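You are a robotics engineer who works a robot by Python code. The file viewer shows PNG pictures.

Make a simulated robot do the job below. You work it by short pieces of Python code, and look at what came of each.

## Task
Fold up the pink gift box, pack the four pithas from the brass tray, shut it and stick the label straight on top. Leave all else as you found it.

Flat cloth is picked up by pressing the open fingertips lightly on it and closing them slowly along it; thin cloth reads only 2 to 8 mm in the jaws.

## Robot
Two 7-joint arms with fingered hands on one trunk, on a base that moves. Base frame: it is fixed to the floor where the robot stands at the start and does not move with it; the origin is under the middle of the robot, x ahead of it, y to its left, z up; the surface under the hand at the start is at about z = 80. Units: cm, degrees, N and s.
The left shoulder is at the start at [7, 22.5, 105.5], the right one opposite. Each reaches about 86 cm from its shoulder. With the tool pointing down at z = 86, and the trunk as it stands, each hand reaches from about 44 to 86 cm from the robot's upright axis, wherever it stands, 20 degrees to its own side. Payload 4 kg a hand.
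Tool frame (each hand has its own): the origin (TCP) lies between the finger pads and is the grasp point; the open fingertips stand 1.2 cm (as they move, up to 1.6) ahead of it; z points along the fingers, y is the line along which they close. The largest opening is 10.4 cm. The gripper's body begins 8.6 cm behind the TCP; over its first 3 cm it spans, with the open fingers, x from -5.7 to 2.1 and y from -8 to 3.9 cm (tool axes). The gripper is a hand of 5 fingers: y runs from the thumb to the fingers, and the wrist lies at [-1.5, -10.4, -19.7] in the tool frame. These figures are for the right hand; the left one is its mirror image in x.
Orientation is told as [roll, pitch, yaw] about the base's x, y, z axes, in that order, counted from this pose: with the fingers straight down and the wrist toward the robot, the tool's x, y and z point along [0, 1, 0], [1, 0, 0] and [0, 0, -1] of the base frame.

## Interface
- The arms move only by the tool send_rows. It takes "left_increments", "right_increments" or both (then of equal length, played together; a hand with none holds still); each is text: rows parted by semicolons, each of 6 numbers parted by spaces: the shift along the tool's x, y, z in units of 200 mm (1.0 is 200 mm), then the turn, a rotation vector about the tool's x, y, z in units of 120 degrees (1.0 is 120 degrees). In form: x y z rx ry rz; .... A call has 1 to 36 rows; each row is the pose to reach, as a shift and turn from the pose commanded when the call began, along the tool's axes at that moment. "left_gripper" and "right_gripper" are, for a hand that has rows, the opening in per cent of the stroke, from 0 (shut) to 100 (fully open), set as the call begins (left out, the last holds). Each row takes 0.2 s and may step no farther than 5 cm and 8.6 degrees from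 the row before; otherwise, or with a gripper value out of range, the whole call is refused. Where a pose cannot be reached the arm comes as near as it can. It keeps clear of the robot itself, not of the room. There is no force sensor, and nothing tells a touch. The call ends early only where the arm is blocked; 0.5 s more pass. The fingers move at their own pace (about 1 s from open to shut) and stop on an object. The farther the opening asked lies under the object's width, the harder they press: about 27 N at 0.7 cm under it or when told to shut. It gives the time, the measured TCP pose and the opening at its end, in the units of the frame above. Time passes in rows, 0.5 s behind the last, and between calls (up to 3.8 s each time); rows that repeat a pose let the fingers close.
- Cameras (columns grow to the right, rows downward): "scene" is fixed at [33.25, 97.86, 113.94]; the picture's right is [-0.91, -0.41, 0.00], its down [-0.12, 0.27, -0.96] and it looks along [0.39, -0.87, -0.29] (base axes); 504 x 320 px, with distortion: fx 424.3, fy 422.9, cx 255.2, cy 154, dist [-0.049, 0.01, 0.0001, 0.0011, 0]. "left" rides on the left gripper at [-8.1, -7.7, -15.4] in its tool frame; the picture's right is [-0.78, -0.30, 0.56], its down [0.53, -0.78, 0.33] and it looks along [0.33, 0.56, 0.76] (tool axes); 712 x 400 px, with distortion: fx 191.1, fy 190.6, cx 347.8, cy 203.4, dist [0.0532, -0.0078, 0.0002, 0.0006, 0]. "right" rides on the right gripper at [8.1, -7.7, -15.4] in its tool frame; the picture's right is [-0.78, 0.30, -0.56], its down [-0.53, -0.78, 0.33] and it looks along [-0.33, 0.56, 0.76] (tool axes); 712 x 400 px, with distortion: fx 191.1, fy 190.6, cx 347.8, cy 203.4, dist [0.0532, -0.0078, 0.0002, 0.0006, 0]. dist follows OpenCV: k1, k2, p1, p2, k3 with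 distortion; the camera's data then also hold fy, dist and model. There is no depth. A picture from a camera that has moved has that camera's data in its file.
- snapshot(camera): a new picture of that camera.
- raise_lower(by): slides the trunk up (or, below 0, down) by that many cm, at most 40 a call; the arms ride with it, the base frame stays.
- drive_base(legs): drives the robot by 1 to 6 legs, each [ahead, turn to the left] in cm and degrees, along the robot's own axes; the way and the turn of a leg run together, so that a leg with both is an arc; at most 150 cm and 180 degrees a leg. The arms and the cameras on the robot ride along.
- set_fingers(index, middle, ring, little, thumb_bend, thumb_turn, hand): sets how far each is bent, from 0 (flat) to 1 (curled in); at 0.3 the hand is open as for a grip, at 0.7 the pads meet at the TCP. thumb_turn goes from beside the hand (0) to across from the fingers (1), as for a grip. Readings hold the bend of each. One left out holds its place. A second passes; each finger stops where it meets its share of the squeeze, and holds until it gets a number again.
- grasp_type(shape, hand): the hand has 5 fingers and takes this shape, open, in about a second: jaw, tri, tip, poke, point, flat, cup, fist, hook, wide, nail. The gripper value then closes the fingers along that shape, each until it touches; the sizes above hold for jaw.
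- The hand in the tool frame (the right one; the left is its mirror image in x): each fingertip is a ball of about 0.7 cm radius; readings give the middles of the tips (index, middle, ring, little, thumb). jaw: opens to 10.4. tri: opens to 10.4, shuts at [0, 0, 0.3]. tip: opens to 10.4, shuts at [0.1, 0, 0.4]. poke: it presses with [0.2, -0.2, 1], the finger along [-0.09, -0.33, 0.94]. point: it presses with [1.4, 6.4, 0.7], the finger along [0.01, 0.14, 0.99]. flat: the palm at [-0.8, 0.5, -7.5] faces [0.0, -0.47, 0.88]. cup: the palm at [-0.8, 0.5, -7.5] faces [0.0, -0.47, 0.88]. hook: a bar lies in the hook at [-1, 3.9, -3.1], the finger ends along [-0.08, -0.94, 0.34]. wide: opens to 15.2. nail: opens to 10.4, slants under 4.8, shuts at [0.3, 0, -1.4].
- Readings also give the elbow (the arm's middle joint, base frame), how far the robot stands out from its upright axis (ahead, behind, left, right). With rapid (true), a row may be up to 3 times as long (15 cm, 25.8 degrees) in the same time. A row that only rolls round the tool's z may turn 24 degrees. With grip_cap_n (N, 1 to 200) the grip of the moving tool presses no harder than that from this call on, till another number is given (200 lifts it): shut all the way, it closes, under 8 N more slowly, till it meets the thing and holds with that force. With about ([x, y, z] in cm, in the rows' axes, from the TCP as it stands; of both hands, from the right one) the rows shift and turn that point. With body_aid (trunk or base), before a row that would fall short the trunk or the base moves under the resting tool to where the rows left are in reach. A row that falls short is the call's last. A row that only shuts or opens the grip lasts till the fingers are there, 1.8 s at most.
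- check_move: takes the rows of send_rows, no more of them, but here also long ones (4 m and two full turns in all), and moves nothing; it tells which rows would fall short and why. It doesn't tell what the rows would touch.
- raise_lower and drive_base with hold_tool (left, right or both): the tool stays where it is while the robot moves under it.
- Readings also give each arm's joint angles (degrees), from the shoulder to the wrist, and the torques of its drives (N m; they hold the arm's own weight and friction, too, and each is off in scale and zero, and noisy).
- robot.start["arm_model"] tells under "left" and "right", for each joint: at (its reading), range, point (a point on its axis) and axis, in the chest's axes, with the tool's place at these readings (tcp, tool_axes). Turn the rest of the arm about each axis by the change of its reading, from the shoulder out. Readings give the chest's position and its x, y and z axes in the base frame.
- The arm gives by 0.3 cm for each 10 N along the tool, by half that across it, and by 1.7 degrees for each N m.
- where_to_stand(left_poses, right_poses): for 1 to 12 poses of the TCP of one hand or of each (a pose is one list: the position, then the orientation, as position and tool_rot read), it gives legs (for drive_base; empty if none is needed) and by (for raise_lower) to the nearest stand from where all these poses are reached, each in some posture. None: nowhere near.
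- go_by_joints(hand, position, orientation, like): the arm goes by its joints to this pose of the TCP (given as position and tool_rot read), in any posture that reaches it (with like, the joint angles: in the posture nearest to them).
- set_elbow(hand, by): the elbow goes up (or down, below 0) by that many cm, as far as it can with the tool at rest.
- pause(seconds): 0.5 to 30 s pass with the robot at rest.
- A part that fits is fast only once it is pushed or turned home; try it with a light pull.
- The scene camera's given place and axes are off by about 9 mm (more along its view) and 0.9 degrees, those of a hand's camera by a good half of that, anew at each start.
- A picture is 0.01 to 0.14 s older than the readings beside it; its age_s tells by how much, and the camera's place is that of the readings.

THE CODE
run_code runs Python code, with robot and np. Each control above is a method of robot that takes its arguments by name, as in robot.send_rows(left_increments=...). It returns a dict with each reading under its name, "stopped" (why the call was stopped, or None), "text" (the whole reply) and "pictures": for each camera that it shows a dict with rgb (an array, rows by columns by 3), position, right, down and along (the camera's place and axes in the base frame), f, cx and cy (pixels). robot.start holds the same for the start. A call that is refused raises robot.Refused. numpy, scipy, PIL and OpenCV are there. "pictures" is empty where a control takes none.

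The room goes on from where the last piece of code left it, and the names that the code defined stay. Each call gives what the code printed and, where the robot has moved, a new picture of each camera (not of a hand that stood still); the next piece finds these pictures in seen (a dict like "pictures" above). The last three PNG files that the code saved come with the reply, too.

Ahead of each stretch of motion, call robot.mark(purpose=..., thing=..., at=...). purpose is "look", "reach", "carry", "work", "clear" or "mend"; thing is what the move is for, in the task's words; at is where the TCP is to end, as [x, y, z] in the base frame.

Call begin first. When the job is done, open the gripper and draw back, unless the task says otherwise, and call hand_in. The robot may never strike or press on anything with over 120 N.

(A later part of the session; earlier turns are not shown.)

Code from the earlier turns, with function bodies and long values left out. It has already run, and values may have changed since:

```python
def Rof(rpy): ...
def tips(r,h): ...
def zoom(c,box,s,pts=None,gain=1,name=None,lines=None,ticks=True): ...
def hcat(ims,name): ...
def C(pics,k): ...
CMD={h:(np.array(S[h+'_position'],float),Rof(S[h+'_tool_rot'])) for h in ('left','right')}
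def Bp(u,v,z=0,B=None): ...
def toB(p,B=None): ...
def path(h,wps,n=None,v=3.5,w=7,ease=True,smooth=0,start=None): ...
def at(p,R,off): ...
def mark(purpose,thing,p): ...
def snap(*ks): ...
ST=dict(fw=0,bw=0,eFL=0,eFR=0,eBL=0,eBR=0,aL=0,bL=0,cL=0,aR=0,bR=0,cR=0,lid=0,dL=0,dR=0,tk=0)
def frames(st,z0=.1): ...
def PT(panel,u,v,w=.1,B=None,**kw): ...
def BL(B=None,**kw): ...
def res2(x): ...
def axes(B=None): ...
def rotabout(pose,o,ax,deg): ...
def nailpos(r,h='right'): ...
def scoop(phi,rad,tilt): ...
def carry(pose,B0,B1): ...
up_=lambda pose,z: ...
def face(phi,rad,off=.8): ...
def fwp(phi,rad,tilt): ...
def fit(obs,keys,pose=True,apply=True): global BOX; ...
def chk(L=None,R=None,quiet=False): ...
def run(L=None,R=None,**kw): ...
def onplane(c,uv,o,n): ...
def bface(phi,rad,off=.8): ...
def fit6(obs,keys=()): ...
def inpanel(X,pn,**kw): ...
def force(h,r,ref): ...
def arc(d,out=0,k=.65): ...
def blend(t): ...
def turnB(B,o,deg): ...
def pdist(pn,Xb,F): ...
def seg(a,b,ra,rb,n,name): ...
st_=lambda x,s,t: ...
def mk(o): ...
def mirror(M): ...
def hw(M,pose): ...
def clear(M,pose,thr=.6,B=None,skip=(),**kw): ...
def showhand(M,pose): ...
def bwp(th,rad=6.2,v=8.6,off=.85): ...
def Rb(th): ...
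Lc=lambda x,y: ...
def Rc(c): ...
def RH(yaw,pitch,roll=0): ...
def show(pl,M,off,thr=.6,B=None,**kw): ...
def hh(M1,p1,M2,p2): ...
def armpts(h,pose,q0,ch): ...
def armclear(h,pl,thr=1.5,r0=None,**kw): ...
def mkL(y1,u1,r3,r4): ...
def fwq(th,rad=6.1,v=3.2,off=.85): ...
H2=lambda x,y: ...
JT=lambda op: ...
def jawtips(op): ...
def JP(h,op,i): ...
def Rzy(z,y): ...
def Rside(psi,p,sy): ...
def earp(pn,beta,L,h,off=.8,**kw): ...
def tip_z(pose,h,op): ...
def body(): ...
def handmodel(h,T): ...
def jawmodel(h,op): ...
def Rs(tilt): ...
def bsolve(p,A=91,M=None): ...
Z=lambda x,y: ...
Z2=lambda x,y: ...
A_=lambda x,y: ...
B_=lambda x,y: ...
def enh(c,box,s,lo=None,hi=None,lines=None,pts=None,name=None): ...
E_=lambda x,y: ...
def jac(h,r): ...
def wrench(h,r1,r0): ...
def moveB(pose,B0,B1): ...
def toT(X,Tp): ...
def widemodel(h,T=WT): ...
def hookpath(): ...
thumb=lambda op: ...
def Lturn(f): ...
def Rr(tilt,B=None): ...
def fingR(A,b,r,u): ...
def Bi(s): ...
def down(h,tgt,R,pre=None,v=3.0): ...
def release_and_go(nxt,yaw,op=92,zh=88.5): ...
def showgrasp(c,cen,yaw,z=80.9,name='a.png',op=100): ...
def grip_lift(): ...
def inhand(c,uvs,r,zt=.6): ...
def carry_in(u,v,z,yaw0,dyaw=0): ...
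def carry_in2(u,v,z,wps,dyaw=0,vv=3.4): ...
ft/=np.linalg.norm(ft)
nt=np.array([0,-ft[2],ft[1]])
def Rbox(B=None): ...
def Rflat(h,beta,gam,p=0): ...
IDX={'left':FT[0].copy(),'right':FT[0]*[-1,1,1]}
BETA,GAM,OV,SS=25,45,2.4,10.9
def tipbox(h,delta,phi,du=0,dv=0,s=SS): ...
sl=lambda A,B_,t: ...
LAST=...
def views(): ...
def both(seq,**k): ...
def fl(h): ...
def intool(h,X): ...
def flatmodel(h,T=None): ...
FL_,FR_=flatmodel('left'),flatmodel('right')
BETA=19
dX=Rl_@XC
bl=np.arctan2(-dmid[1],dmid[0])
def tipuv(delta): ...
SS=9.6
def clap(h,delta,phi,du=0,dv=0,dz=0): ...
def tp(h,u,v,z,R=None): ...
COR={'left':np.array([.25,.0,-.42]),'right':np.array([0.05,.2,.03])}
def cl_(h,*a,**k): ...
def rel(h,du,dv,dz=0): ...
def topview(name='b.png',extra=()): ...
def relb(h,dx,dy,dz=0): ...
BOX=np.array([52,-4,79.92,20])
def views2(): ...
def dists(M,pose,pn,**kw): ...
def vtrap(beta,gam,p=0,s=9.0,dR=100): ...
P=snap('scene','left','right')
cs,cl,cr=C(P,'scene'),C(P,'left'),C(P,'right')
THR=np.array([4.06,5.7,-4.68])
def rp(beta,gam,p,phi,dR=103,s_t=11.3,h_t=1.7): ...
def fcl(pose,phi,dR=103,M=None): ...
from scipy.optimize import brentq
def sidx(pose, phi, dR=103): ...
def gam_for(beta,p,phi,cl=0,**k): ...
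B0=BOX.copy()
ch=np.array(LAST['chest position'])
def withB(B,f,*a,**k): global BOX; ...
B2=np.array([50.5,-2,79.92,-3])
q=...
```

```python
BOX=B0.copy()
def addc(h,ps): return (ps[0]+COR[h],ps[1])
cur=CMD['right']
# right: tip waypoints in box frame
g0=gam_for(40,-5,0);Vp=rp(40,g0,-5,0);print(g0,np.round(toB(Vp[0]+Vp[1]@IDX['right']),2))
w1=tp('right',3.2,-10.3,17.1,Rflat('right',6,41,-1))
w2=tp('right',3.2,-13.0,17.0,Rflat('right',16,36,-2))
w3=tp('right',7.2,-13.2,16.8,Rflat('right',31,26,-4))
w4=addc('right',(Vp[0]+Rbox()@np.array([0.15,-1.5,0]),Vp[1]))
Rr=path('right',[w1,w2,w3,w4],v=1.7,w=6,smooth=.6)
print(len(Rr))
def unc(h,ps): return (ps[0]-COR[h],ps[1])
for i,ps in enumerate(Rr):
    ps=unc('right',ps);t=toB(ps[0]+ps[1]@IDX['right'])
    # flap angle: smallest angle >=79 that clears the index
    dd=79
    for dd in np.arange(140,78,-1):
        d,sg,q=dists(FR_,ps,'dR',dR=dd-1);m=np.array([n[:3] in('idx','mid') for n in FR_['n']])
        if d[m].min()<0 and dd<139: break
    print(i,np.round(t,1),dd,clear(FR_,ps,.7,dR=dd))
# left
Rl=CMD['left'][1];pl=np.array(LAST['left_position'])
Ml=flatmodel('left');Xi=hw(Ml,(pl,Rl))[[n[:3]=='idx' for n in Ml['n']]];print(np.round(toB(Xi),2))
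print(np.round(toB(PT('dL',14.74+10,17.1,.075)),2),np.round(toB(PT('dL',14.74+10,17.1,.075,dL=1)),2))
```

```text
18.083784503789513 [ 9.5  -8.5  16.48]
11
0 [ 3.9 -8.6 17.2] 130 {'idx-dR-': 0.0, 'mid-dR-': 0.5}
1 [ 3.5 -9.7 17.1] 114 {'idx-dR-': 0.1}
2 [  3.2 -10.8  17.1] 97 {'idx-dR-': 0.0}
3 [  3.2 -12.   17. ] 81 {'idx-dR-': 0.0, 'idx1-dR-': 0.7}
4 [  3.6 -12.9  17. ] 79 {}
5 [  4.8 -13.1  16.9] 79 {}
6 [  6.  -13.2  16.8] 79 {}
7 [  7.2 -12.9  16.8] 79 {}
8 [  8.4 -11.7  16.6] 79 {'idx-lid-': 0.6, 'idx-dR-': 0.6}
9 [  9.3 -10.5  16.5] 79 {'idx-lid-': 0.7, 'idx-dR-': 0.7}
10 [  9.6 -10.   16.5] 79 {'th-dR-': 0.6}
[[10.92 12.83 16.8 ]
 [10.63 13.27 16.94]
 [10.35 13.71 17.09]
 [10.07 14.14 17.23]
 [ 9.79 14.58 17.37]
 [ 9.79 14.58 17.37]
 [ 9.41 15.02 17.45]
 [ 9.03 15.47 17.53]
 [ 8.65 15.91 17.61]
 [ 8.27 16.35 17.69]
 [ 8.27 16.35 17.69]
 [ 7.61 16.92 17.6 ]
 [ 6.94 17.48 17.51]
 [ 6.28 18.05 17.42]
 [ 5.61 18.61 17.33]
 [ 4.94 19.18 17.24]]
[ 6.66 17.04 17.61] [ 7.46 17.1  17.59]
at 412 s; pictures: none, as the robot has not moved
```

```python
w2=tp('right',3.2,-13.4,17.0,Rflat('right',16,36,-2))
w3=tp('right',7.6,-13.8,16.8,Rflat('right',31,26,-4))
w4=addc('right',(Vp[0]+Rbox()@np.array([0.4,-1.7,0]),Vp[1]))
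Rr=path('right',[w1,w2,w3,w4],v=1.7,w=6,smooth=.6)
Lt=(CMD['left'][0]+Rbox()@np.array([-1.0,2.6,-0.4]),CMD['left'][1])
Ll=[CMD['left']]*4+path('left',[Lt],n=len(Rr)-4)
mark('mend','lid of the pink gift box: take its right corner so that the left dust flap can be folded',w4[0])
r=run(Ll,Rr)
P=r['pictures'];cl,cr,cs=C(P,'left'),C(P,'right'),C(P,'scene')
ST['dR']=80;ST['dL']=2
views2()
```

```text
t 415.1 chest [-2.1, -0.03, 114.65]
left pos [47.3  12.82 90.91] err [-0.24  0.02  0.16] rot err [-0.15 -0.47 -0.04] open 0.0 flat elbow [19.61, 52.11, 113.51]
   q [89.2, 66.9, -123.0, 123.9, 136.9, 23.1, -11.7] tq [10.02, -0.65, 6.77, 2.26, -0.48, 0.54, 0.13]
   bend [0.0, 0.0, 0.01, 0.02, 0.32, 0.0] tips [[-1.17, 9.52, -2.25], [1.02, 10.63, -1.87], [3.23, 9.67, -2.44], [5.44, 7.38, -3.38], [-4.21, 5.63, -4.7]]
   tips in box [[9.84, 15.44, 16.48], [11.83, 15.93, 15.08], [12.07, 17.86, 13.54], [11.15, 20.51, 11.77], [5.11, 17.05, 18.81]]
right pos [ 55.14 -13.54  92.63] err [-0.19 -0.16 -0.01] rot err [ 0.12 -0.02 -0.19] open 0.03 flat elbow [25.47, -33.04, 90.95]
   q [37.0, 19.2, -6.3, 61.5, 106.1, -86.8, -10.2] tq [13.8, 4.13, 1.8, 4.7, 0.75, 0.51, -0.37]
   bend [0.0, 0.0, 0.0, 0.0, 0.7, 0.0] tips [[1.12, 9.68, -2.4], [-1.05, 10.62, -1.86], [-3.29, 9.84, -2.3], [-5.33, 7.54, -3.49], [4.16, 5.66, -4.8]]
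   tips in box [[9.84, -10.14, 16.5], [11.22, -9.82, 14.53], [11.14, -10.82, 12.33], [9.67, -12.81, 10.16], [5.58, -12.71, 19.02]]
Traceback (most recent call last):
  File "code265", line 9, in <module>
    P=r['pictures'];cl,cr,cs=C(P,'left'),C(P,'right'),C(P,'scene')
                             ~^^^^^^^^^^
  File "code5", line 41, in C
    def C(pics,k): return corr(pics[k],E[k])
                               ~~~~^^^
KeyError: 'left'
at 415 s; pictures: scene, right, left
```

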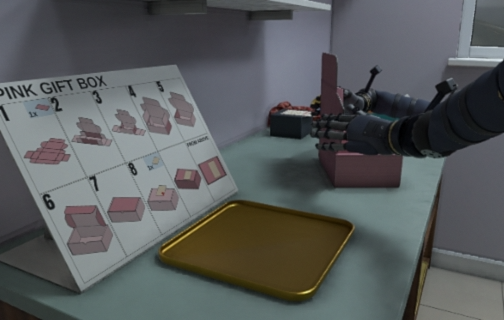

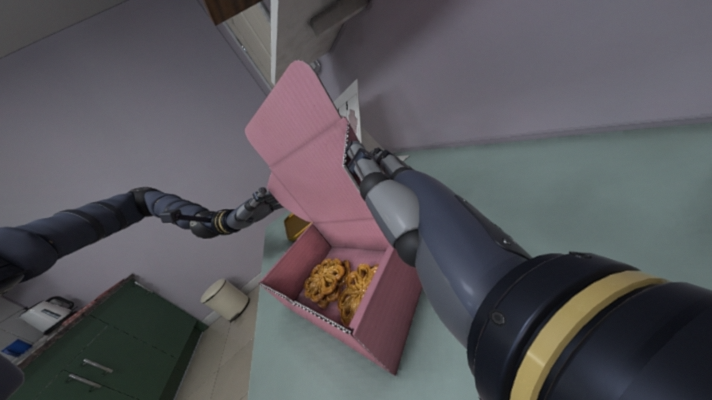

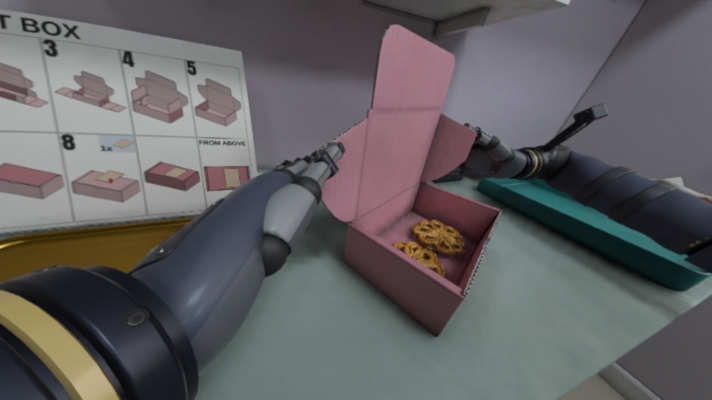

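```python
def upd():
    global cl,cr,cs,P
    P=snap('scene','left','right');cl,cr,cs=C(P,'left'),C(P,'right'),C(P,'scene')
upd()
ST['dR']=80;ST['dL']=2
def v2(lb=(300,10,520,350),rb=(230,40,450,380),s=4):
    a=zoom(cl,lb,s,lines=BL(),gain=1.4); b=zoom(cr,rb,s,lines=BL(),gain=1.4); hcat([a,b],'a.png')
v2()
```

```text
at 415 s; pictures: a.png
```

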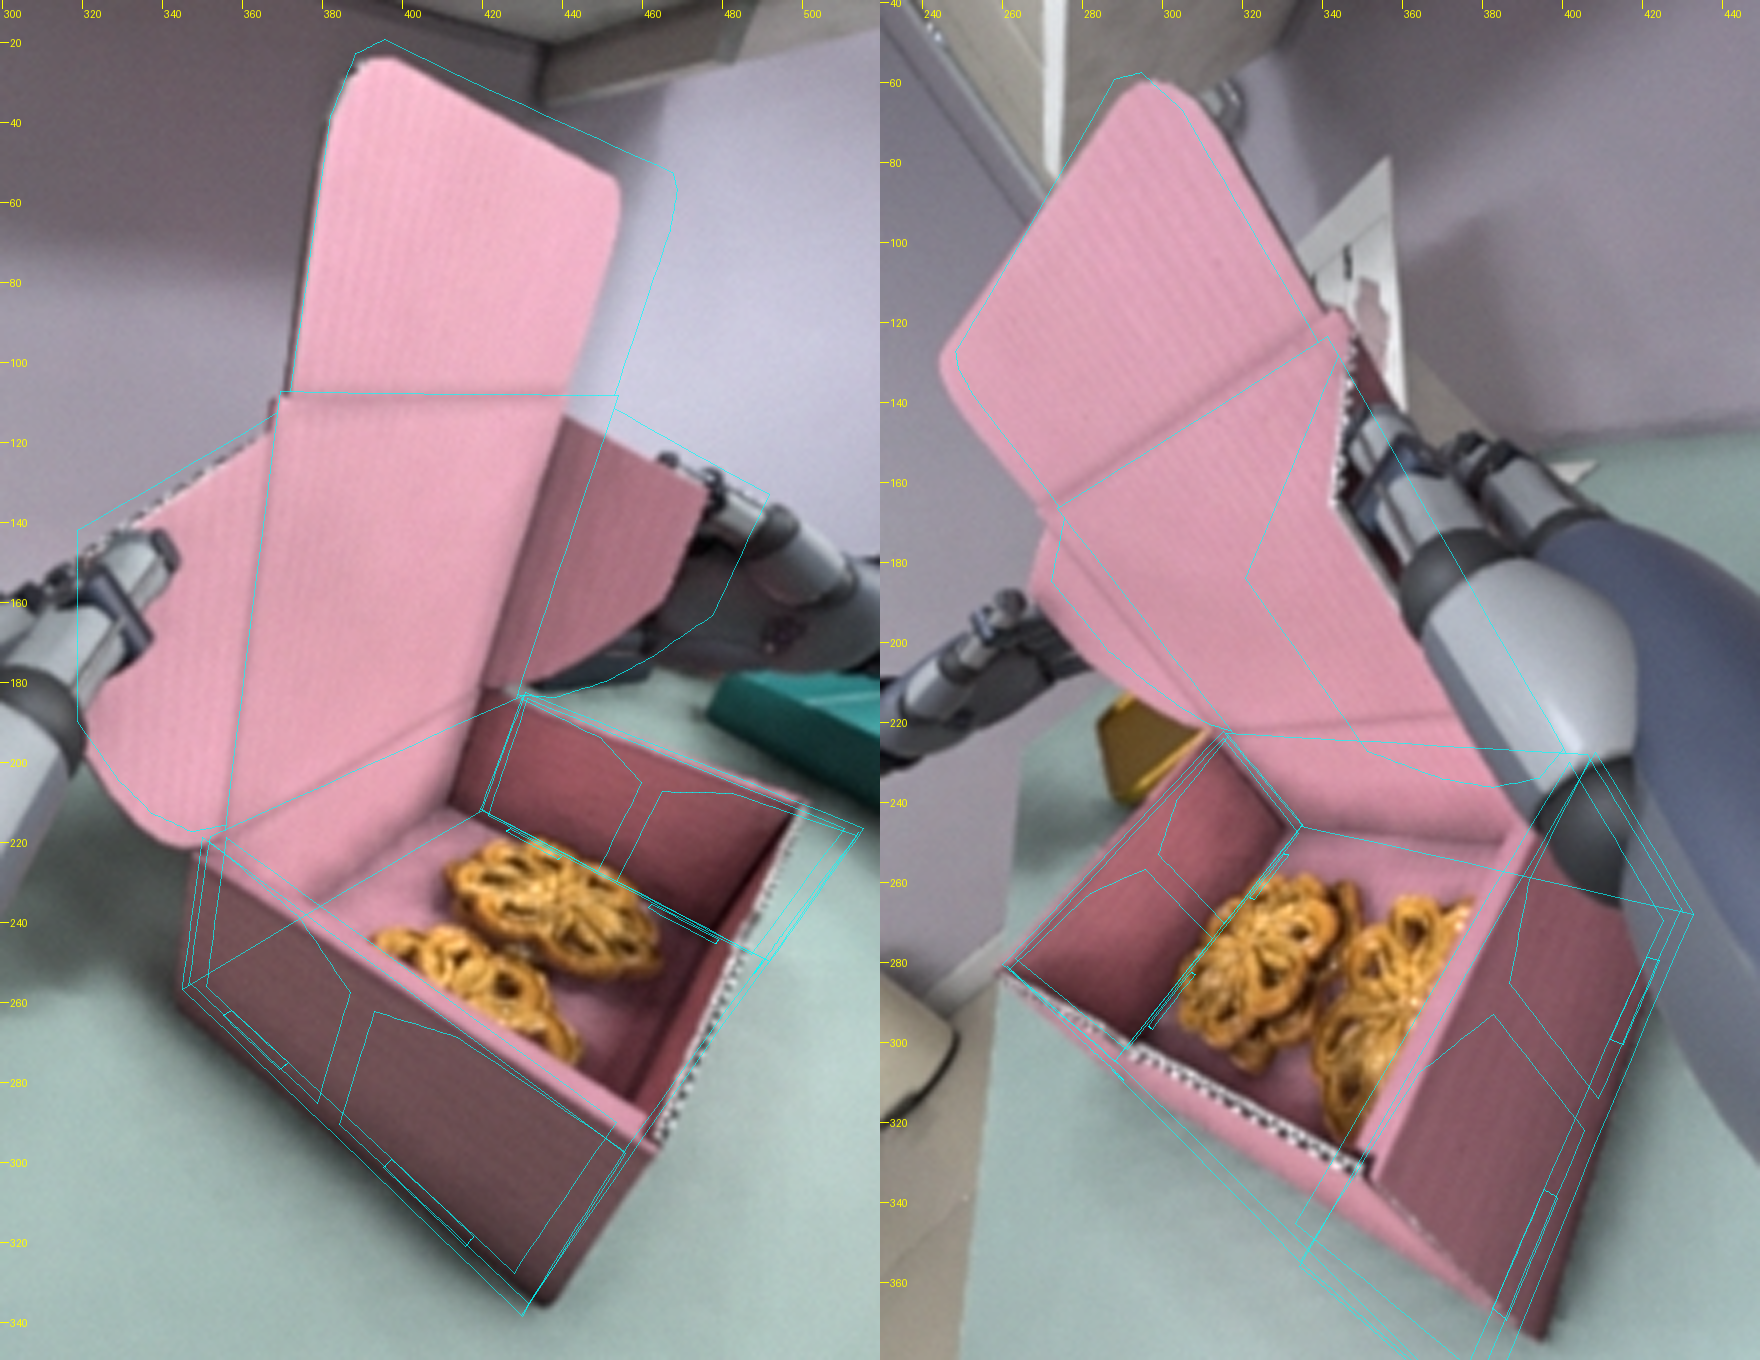

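```python
obs=[(cl,'lid',(28.85,-10.7),(441,106.6)),(cl,'lid',(28.85,10.7),(367.6,109)),(cl,'base',(-7.3,11.7,0),(435.8,335.8)),(cl,'owL',(-7.25,19.17,0),(463.8,297.6)),(cl,'owR',(-7.25,-19.17,0),(502.6,210.3)),(cl,'base',(7.3,11.7,0),(343.6,258.3)),(cl,'dR',(26.5,-17.1),(476.6,131.3)),
(cr,'base',(-7.3,-11.7,0),(395.8,375.1)),(cr,'owR',(-7.25,-19.17,0),(352.6,334.6)),(cr,'owL',(-7.25,19.17,0),(258.8,282.1)),(cr,'lid',(28.85,-10.7),(343.6,116.8)),(cr,'dR',(26.5,-17.1),(342.8,166.3))]
fit(obs,['lid','dR'])
v2();topview()
for h in('left','right'):
    M=flatmodel(h,LAST[h+'_fingertips']);ps=(np.array(LAST[h+'_position']),Rof(LAST[h+'_tool_rot']));print(clear(M,ps,1.5),np.round(toB(tips(LAST,h)),2).tolist())
```

```text
box [51.99 -3.87 79.92 25.39] {'lid': -0.5, 'dR': 66.8} res [2.4, 1.4, 2.8, 1.2, 1.5, 3.6, 5.4, 1.6, 1.5, 1.3, 3.1, 5.1]
{'idx1-dL-': 0.7, 'th-dL+': 0.2, 'idx2-dL-': 0.7} [[10.6, 14.28, 16.48], [12.63, 14.55, 15.08], [13.07, 16.44, 13.54], [12.43, 19.18, 11.77], [6.06, 16.37, 18.81]]
{'idx-lid-': 0.1, 'mid-lid-': 1.1, 'idx-dR-': 0.1, 'idx1-dR-': 1.1, 'th-dR-': 0.1, 'mid-dR-': 1.1} [[7.93, -11.16, 16.5], [9.34, -10.99, 14.53], [9.15, -11.97, 12.33], [7.48, -13.8, 10.16], [3.42, -13.28, 19.02]]
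at 415 s; pictures: a.png, b.png
```

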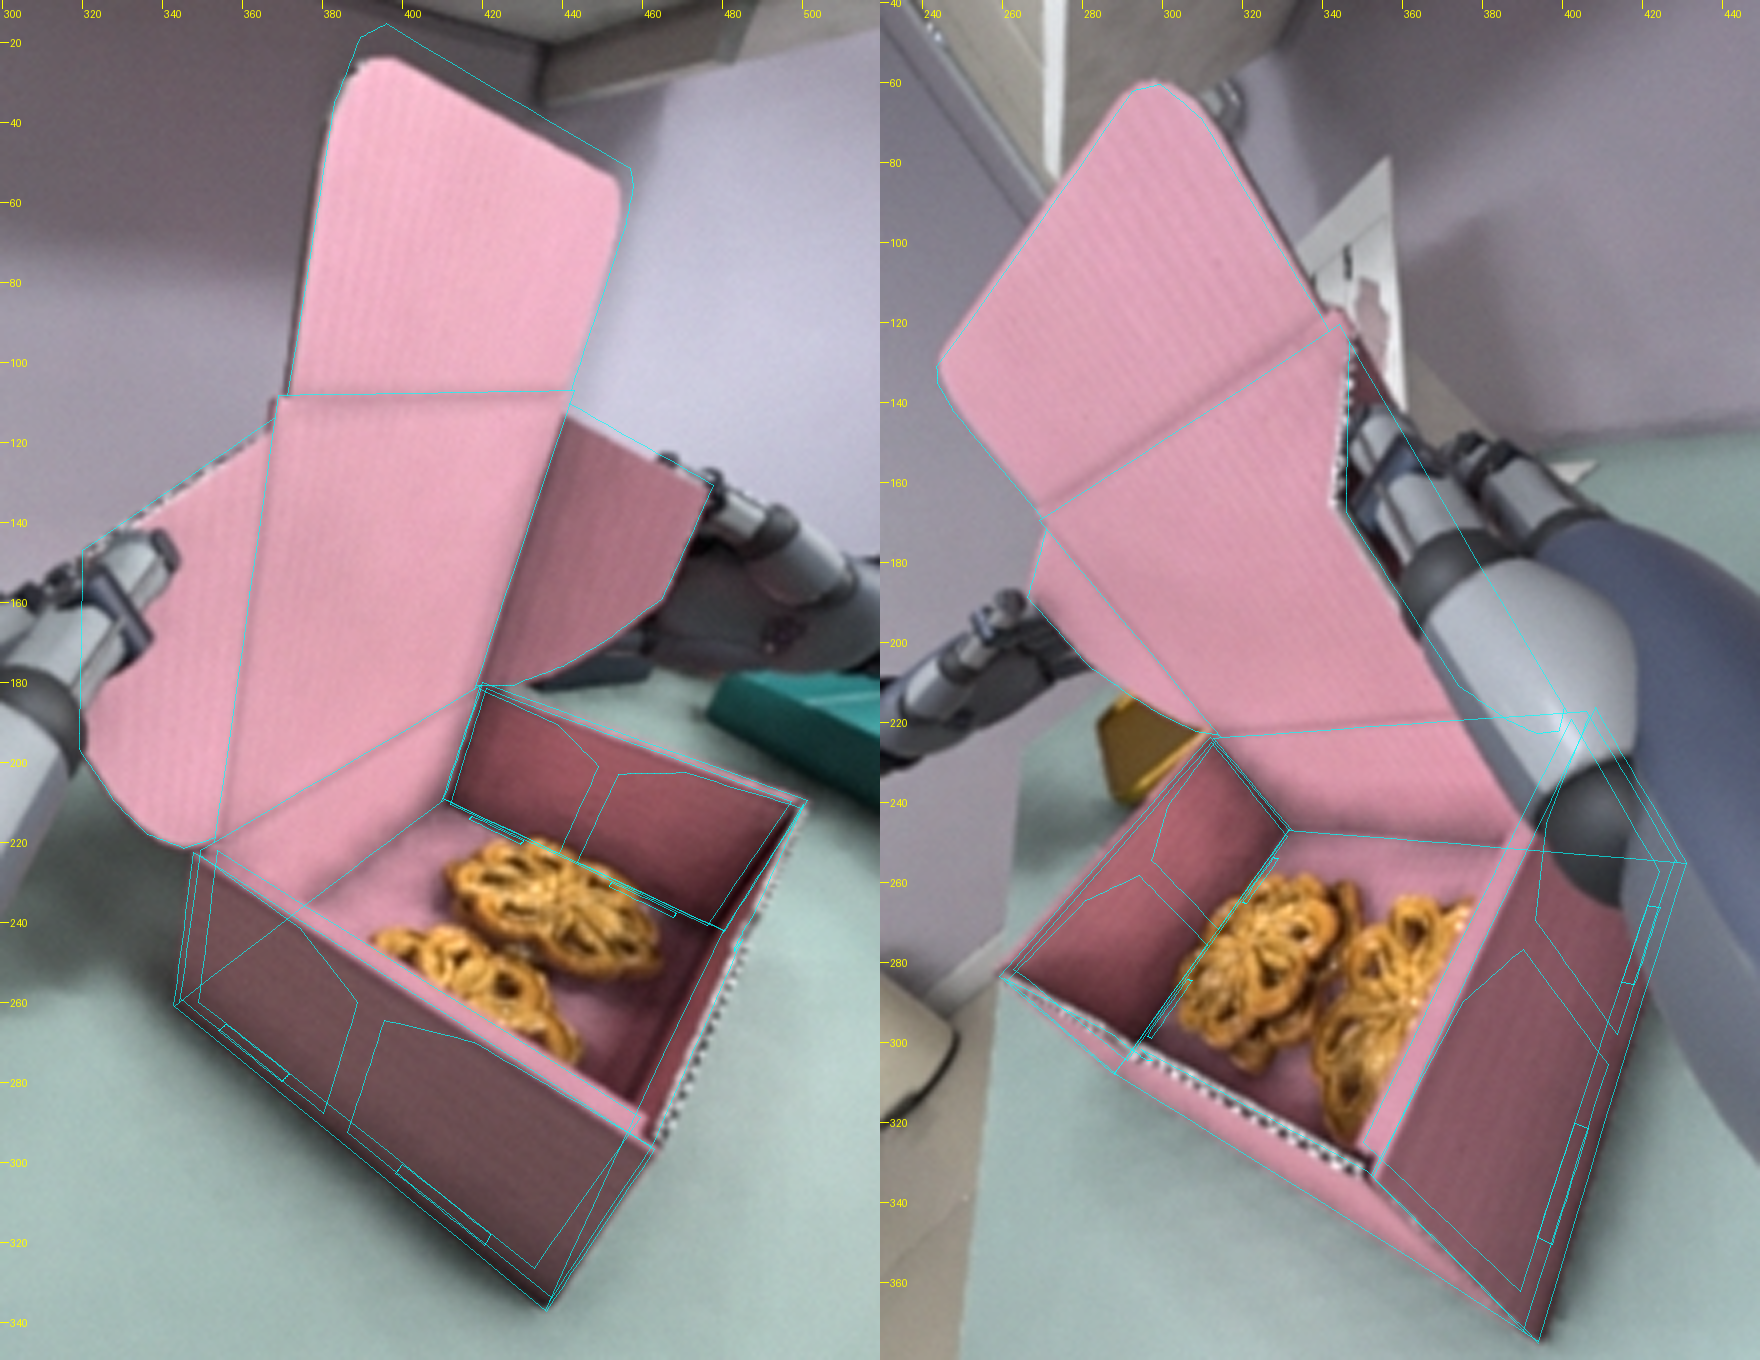

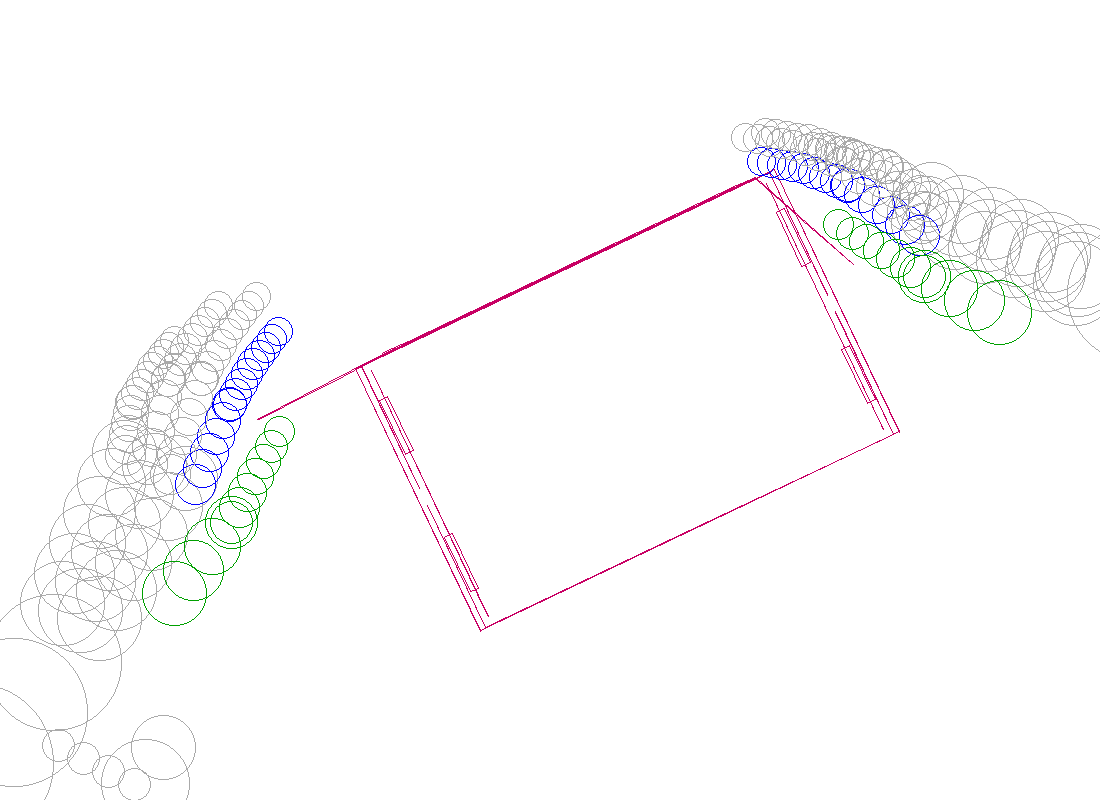

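```python
ST['dR']=68;ST['lid']=-1;ST['dL']=1
B0=BOX.copy()
ic=np.where([n[:3]=='idx' for n in FL_['n']])[0];key=[k for k in FL_ if k not in('r','n')][0];chain=FL_[key][ic]
sl_=np.r_[0,np.cumsum(np.linalg.norm(np.diff(chain,axis=0),axis=1))]
Qt=np.array([np.interp(3.0,sl_,chain[:,k]) for k in range(3)]);Dt=chain[5]-chain[9];Dt/=np.linalg.norm(Dt)
def lp_edge(beta,delta,gam=45,gap=0,s=9.6):
    R=Rflat('left',beta,gam,0);d=R@Dt;n=np.array([-d[1],d[0],0]);n/=np.linalg.norm(n)
    Ee=PT('dL',14.74+s,17.1,.075,dL=delta);q=Ee+n*(.88+gap);ps=at(q,R,Qt)
    t=ps[0]+R@IDX['left'];return (ps[0]+[0,0,Ee[2]-t[2]],R)
def lp_tip(beta,delta,h,phi=None,gam=45,s=9.6,p=0):
    R=Rflat('left',beta,gam,p);kw={} if phi is None else {'lid':phi}
    return at(PT('dL',14.74+s,10.55+h,-.72,dL=delta,**kw),R,IDX['left'])
def tipq(ps,delta,**k):
    F=frames({**ST,'dL':delta,**k});q=np.linalg.inv(F['dL'])@np.r_[toB(ps[0]+ps[1]@IDX['left']),1];return q[1]-10.55,-q[2]-.72
for dl in (0,20,35,45,55,60,65): print(dl,np.round(tipq(lp_edge(22,dl),dl),2))
def Bh(hx,hy,yaw):
    a=np.radians(yaw);return np.array([hx-(7.2*np.cos(a)-10.55*np.sin(a)),hy-(7.2*np.sin(a)+10.55*np.cos(a)),79.92,yaw])
H0=Bp(7.2,10.55)[:2];print(H0)
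for b,hT in ((35,2.3),(42,2.3),(56,2.3),(56,2.0)):
    for phi in (0,45,55):
        try:
            g=brentq(lambda g:sidx(rp(b,g,-5,phi,h_t=hT,s_t=11.2),phi),0,125);print(b,hT,phi,round(g),fcl(rp(b,g,-5,phi,h_t=hT,s_t=11.2),phi))
        except Exception as e: print(b,hT,phi,'none')
q=np.array(LAST['left_joint angles']);ch=np.array(LAST['chest position'])
for b in (40,33,26):
    ps=lp_edge(b,1,gap=.2);q,e,J=armpts('left',ps,q,ch);print(b,np.round(ps[0],1),np.round(q),clear(FL_,ps,1.2))
```

```text
0 [5.62 2.01]
20 [4.72 1.53]
35 [4.18 0.97]
45 [3.91 0.54]
55 [3.72 0.06]
60 [ 3.65 -0.19]
65 [ 3.61 -0.45]
[53.97  8.75]
35 2.3 0 28 {'idx': (0.01, 9.1, -11.3, -0.4), 'mid': (1.34, 7.4, -12.1, -1.4), 'rin': (2.09, 5.3, -12.7, -1.9), 'lit': (2.4, 3.0, -12.7, -2.3), 'tip': [8.9, -9.1, -2.1], 'wr': [-8.1, -29.0, 14.6]}
35 2.3 45 74 {'idx': (0.01, 7.4, -10.8, -0.7), 'mid': (1.64, 5.2, -11.5, -2.1), 'rin': (3.0, 4.3, -13.8, -1.8), 'lit': (5.61, 4.3, -16.9, -0.7), 'tip': [7.0, -10.5, -0.9], 'wr': [-16.1, -28.8, 15.7]}
35 2.3 55 90 {'idx': (0.01, 7.4, -10.9, -0.6), 'mid': (1.79, 5.2, -11.8, -2.2), 'rin': (3.53, 4.8, -14.2, -2.3), 'lit': (6.23, 5.3, -17.3, -1.6), 'tip': [6.9, -10.6, -0.8], 'wr': [-17.9, -27.8, 15.7]}
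42 2.3 0 none
42 2.3 45 81 {'idx': (0.02, 8.4, -11.0, -0.6), 'mid': (1.77, 6.4, -11.6, -2.3), 'rin': (2.96, 4.7, -13.0, -2.7), 'lit': (5.29, 4.6, -16.2, -2.1), 'tip': [7.3, -9.9, -1.1], 'wr': [-14.2, -30.0, 16.5]}
42 2.3 55 96 {'idx': (0.01, 8.4, -11.0, -0.6), 'mid': (1.86, 6.4, -11.6, -2.4), 'rin': (3.3, 5.0, -13.2, -3.0), 'lit': (5.78, 5.3, -16.4, -2.8), 'tip': [7.2, -10.0, -0.9], 'wr': [-16.2, -29.1, 16.2]}
56 2.3 0 none
56 2.3 45 96 {'idx': (0.01, 9.7, -10.9, -0.7), 'mid': (2.03, 8.8, -11.9, -2.5), 'rin': (3.56, 6.5, -12.0, -4.0), 'lit': (5.23, 5.6, -14.4, -4.5), 'tip': [8.1, -8.7, -1.3], 'wr': [-10.5, -31.6, 18.0]}
56 2.3 55 110 {'idx': (0.01, 9.8, -10.7, -0.8), 'mid': (2.07, 9.0, -11.7, -2.6), 'rin': (3.73, 6.4, -11.4, -4.4), 'lit': (5.53, 6.1, -14.3, -5.0), 'tip': [8.0, -8.7, -1.2], 'wr': [-12.8, -30.8, 17.2]}
56 2.0 0 none
56 2.0 45 83 {'idx': (0.01, 9.1, -11.0, -0.7), 'mid': (1.73, 7.5, -11.5, -2.3), 'rin': (2.75, 5.0, -11.5, -3.3), 'lit': (4.29, 4.0, -14.3, -3.4), 'tip': [7.6, -8.7, -1.2], 'wr': [-9.2, -32.3, 16.9]}
56 2.0 55 96 {'idx': (0.01, 9.1, -10.9, -0.7), 'mid': (1.79, 7.6, -11.5, -2.4), 'rin': (2.85, 4.7, -11.2, -3.5), 'lit': (4.66, 4.4, -14.4, -3.7), 'tip': [7.5, -8.8, -1.0], 'wr': [-11.2, -31.7, 16.4]}
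40 [46.1 12.4 91.6] [  92.   65. -127.  131.  149.   37.  -21.] {'idx-dL-': 0.5, 'idx1-dL-': 0.3, 'idx2-dL+': 0.9}
33 [46.5 11.8 91.6] [  90.   61. -127.  134.  154.   50.  -23.] {'idx-dL-': 0.5, 'idx1-dL-': 0.3, 'idx2-dL+': 0.9}
26 [46.9 11.2 91.6] [  88.   56. -125.  135.  159.   63.  -24.] {'idx-dL-': 0.5, 'idx1-dL-': 0.3, 'idx2-dL+': 0.9}
at 415 s; pictures: none, as the robot has not moved
```

```python
BOX=B0.copy()
COR['left']=np.array([.24,0,-.25]);COR['right']=np.array([.15,.17,0.])
def off(ps,du=0,dv=0,dz=0): return (ps[0]+Rbox()@np.array([du,dv,dz]),ps[1])
HT=2.15;STH=11.2
Rs=rp(34,26,-5,-1,dR=68,s_t=STH,h_t=HT)
Rw=off(Rs,-.3,-.8)
R0s=path('right',[addc('right',Rw),addc('right',off(Rs,0,-.1))],n=6,smooth=.5)
Ls=lp_edge(28,1,gap=.15)
Lw=lp_edge(42,1,gap=.6)
L0s=path('left',[addc('left',off(Lw,-.3,.0)),addc('left',Ls)],n=6,smooth=.4)
for a,b in zip(L0s,R0s): print(clear(FL_,unc('left',a),.7),clear(FR_,unc('right',b),.7))
def stage(yaw,hx,hy,dL,dR,F,bl_,br,gr,hL=None):
    B=Bh(hx,hy,yaw)
    def f():
        L=lp_edge(bl_,dL) if hL is None else lp_tip(bl_,dL,hL)
        R=rp(br,gr,-5,-1,dR=dR,s_t=STH,h_t=HT)
        return addc('left',off(L,0,-F*.11)),addc('right',off(R,0,F*.11))
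    return withB(B,f)
S=[stage(B0[3],*H0,4,80,3,28,34,26),stage(24,*H0,14,93,6,28,35.5,27),stage(19,*H0,36,98,7,26,40,29)]
L1=L0s+path('left',[s[0] for s in S],n=8,start=L0s[-1],smooth=.2)
R1=R0s+path('right',[s[1] for s in S],n=8,start=R0s[-1],smooth=.2)
for a,b in zip(L1,R1): print(np.round(a[0]+a[1]@IDX['left'],2),np.round(b[0]+b[1]@THR,2))
chk(L1,R1)
```

```text
{'idx1-dL-': 0.5, 'th-dL+': 0.7, 'idx2-dL-': 0.7} {'idx-lid-': 0.2, 'idx-dR-': 0.2, 'th-dR-': 0.2}
{'idx-dL-': 0.6, 'idx1-dL-': 0.4} {'idx-lid-': 0.7, 'idx-dR-': 0.7, 'th-dR-': 0.3}
{'idx-dL-': 0.6, 'idx1-dL-': 0.4} {'th-dR-': 0.4}
{'idx-dL-': 0.6, 'idx1-dL-': 0.3} {'th-dR-': 0.4}
{'idx-dL-': 0.5, 'idx1-dL-': 0.2} {'th-dR-': 0.3}
{'idx-dL-': 0.5, 'idx1-dL-': 0.2} {'th-dR-': 0.1}
[55.24 13.98 96.51] [ 61.19 -13.97  98.83]
[54.48 14.44 96.82] [ 61.61 -13.7   98.81]
[54.44 14.64 96.86] [ 61.99 -13.39  98.79]
[54.47 14.77 96.86] [ 62.32 -13.02  98.78]
[54.47 14.86 96.86] [ 62.55 -12.65  98.73]
[54.46 14.9  96.86] [ 62.54 -12.29  98.73]
[54.38 14.64 96.86] [ 62.34 -12.1   98.73]
[54.09 14.15 96.87] [ 61.92 -11.76  98.72]
[53.78 13.64 96.88] [ 61.4  -11.47  98.74]
[53.4  13.16 96.89] [ 60.83 -11.32  98.74]
[53.03 12.68 96.9 ] [ 60.24 -11.3   98.74]
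[52.65 12.21 96.9 ] [ 59.64 -11.37  98.74]
[52.36 11.85 96.91] [ 59.18 -11.43  98.74]
[52.23 11.68 96.91] [ 58.97 -11.46  98.74]
14 rows: every row is in reach
at 415 s; pictures: scene
```

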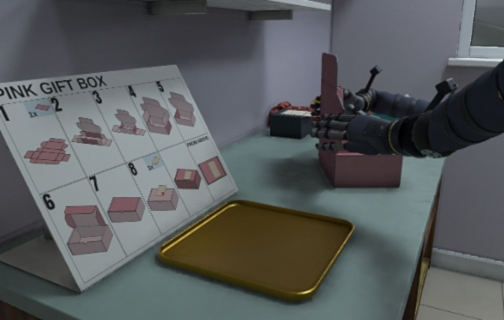

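```python
r0=LAST
mark('work','left dust flap of the pink gift box: fold it in',L1[-1][0])
r=run(L1,R1)
upd()
BOX=Bh(*H0,19);ST.update(dL=36,dR=98)
v2(lb=(300,0,540,380),rb=(200,20,440,400),s=3.7)
print(np.round(wrench('left',r,r0),1),np.round(wrench('right',r,r0),1))
```

```text
t 418.4 chest [-2.03, -0.05, 114.97]
left pos [44.23  8.74 91.42] err [-0.25  0.05  0.05] rot err [-0.18 -0.64  0.59] open 9.6 flat elbow [24.97, 48.54, 112.36]
   q [86.5, 54.9, -126.4, 137.3, 154.3, 61.6, -23.9] tq [10.79, -1.59, 6.36, 3.39, -1.31, 0.03, 0.05]
   bend [0.0, 0.0, 0.01, 0.02, 0.7, 0.0] tips [[-1.25, 9.86, -2.97], [1.02, 10.63, -1.87], [3.23, 9.67, -2.44], [5.44, 7.38, -3.38], [-4.21, 5.63, -4.7]]
   tips in box [[6.77, 14.57, 17.62], [8.43, 14.93, 15.6], [8.34, 16.86, 14.05], [6.98, 19.31, 12.28], [1.61, 14.91, 19.32]]
right pos [ 54.53 -11.62  91.79] err [ 0.11 -0.35  0.13] rot err [ 0.52  0.36 -1.02] open 0.03 flat elbow [23.76, -33.15, 89.81]
   q [33.2, 19.0, -6.9, 70.3, 101.3, -81.5, -14.4] tq [12.47, 1.43, -0.25, 5.91, 1.19, -1.27, -0.62]
   bend [0.0, 0.0, 0.0, 0.0, 0.7, 0.0] tips [[1.11, 10.02, -2.87], [-1.05, 10.62, -1.86], [-3.29, 9.84, -2.3], [-5.5, 7.56, -3.7], [3.92, 5.66, -4.74]]
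   tips in box [[8.05, -9.27, 16.98], [9.33, -9.04, 14.89], [9.31, -10.34, 12.86], [7.85, -12.67, 10.75], [2.98, -10.47, 18.8]]
[-2.   1.   0.8  0.  -0.4 -0.9] [-5.9  3.9 -0.5  0.3 -0.3  0.5]
at 419 s; pictures: scene, right, left, a.png
```

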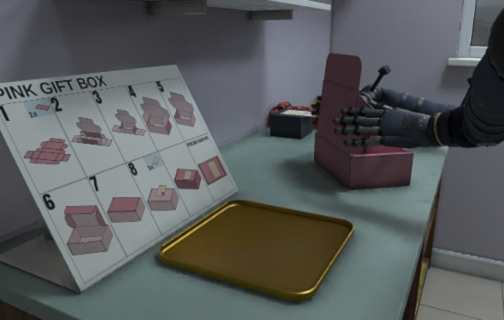

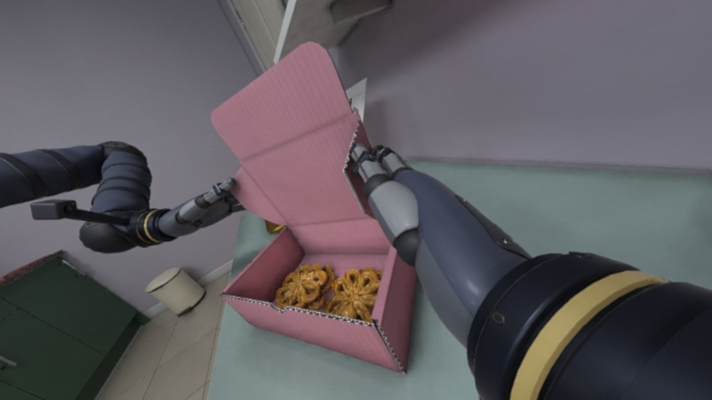

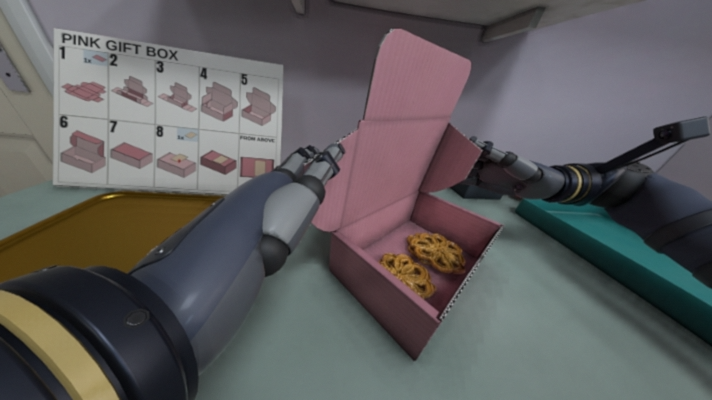

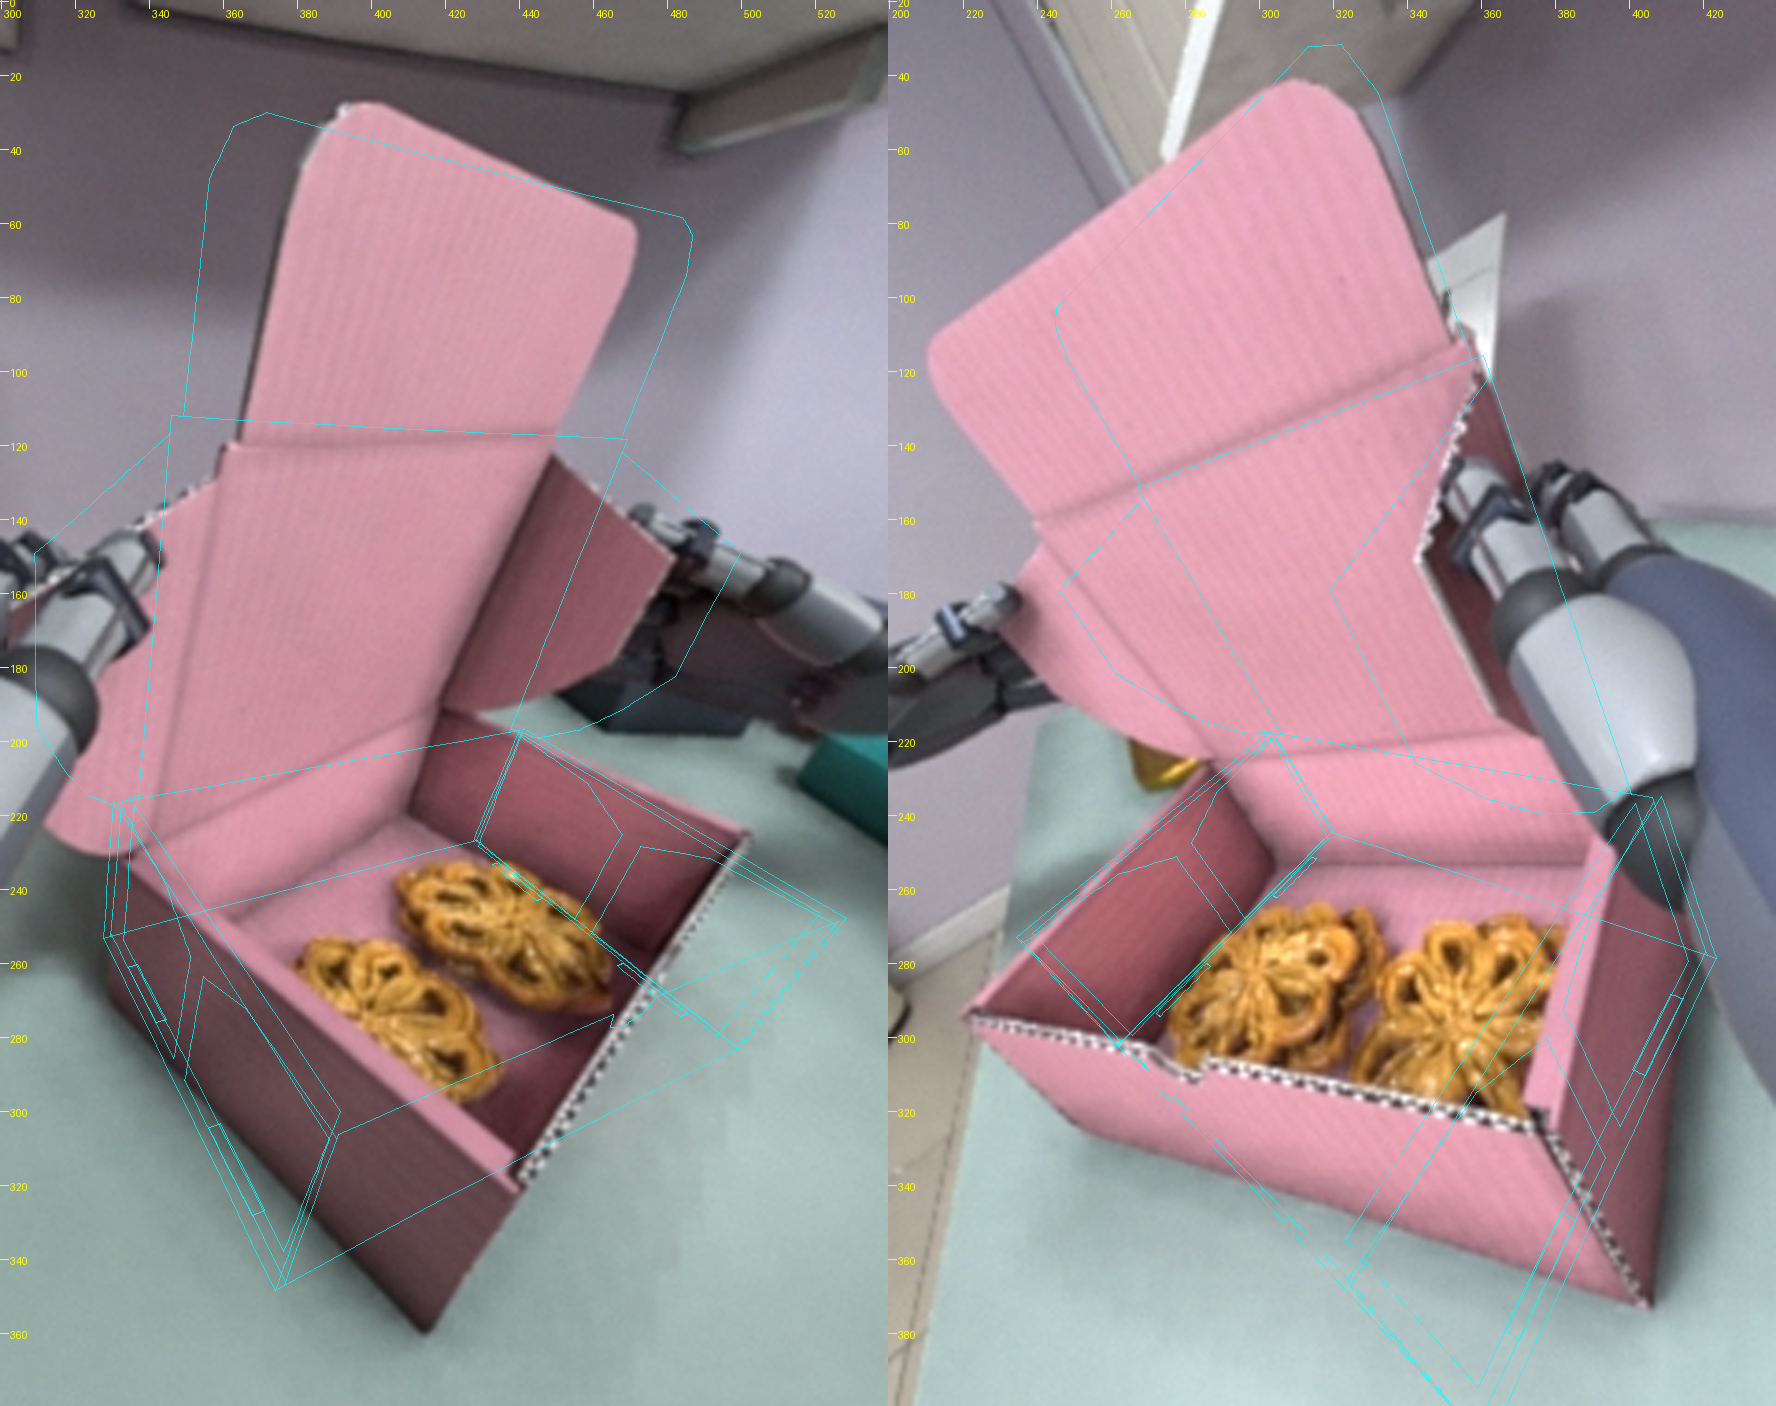

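```python
BOX=np.array([51,-4,79.92,33.]);ST.update(dL=0,dR=80)
obs=[(cl,'lid',(28.85,-10.7),(449.1,118.5)),(cl,'lid',(28.85,10.7),(360.1,120.1)),(cl,'base',(-7.3,11.7,0),(415.3,359.9)),(cl,'owL',(-7.25,19.17,0),(440.1,321.8)),(cl,'owR',(-7.25,-19.17,0),(502.8,226.1)),(cl,'base',(7.3,11.7,0),(328.8,268.5)),(cl,'dR',(26.5,-17.1),(482,150.4)),(cl,'dL',((28.5,10.55),(26.5,17.1)),(305,162)),(cl,'dL',((28.5,10.55),(26.5,17.1)),(340,140.5)),
(cr,'base',(-7.3,-11.7,0),(406.1,373.1)),(cr,'owR',(-7.25,-19.17,0),(379.9,326.4)),(cr,'owL',(-7.25,19.17,0),(219.6,294.2)),(cr,'lid',(28.85,-10.7),(355.6,106.6)),(cr,'lid',(28.85,10.7),(238.8,161.2)),(cr,'dR',(26.5,-17.1),(342.8,171.5)),(cr,'base',(-7.3,11.7,0),(251,324.5)),(cr,'dL',(21,17.1),(229.5,189))]
fit(obs,['lid','dR','dL'])
v2(lb=(280,0,520,380),rb=(190,20,430,400),s=3.7);topview()
def state():
    for h in('left','right'):
        M=flatmodel(h,LAST[h+'_fingertips']);ps=(np.array(LAST[h+'_position']),Rof(LAST[h+'_tool_rot']));print(clear(M,ps,1.2),np.round(toB(tips(LAST,h)),2).tolist())
state()
```

```text
box [51.27 -3.87 79.92 36.63] {'lid': 6.9, 'dR': 93.8, 'dL': 11.6} res [4.7, 0.2, 4.5, 3.1, 1.1, 3.0, 5.6, 0.3, 1.6, 1.4, 2.1, 2.6, 9.3, 3.7, 1.2, 3.6, 27.2]
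{'idx2-dL-': 0.1, 'th-dL+': -0.8, 'palm-dL-': 0.5} [[10.06, 12.54, 17.62], [11.76, 12.57, 15.6], [12.04, 14.48, 14.05], [11.2, 17.15, 12.28], [5.06, 13.88, 19.32]]
{'idx-lid-': 0.0, 'mid-lid-': 0.7, 'idx-dR-': 0.0, 'idx1-dR-': 1.1, 'th-dR-': 0.2, 'mid-dR-': 0.7} [[6.66, -11.09, 16.98], [7.97, -11.12, 14.89], [7.7, -12.38, 12.86], [5.81, -14.39, 10.75], [1.47, -11.28, 18.8]]
at 419 s; pictures: a.png, b.png
```

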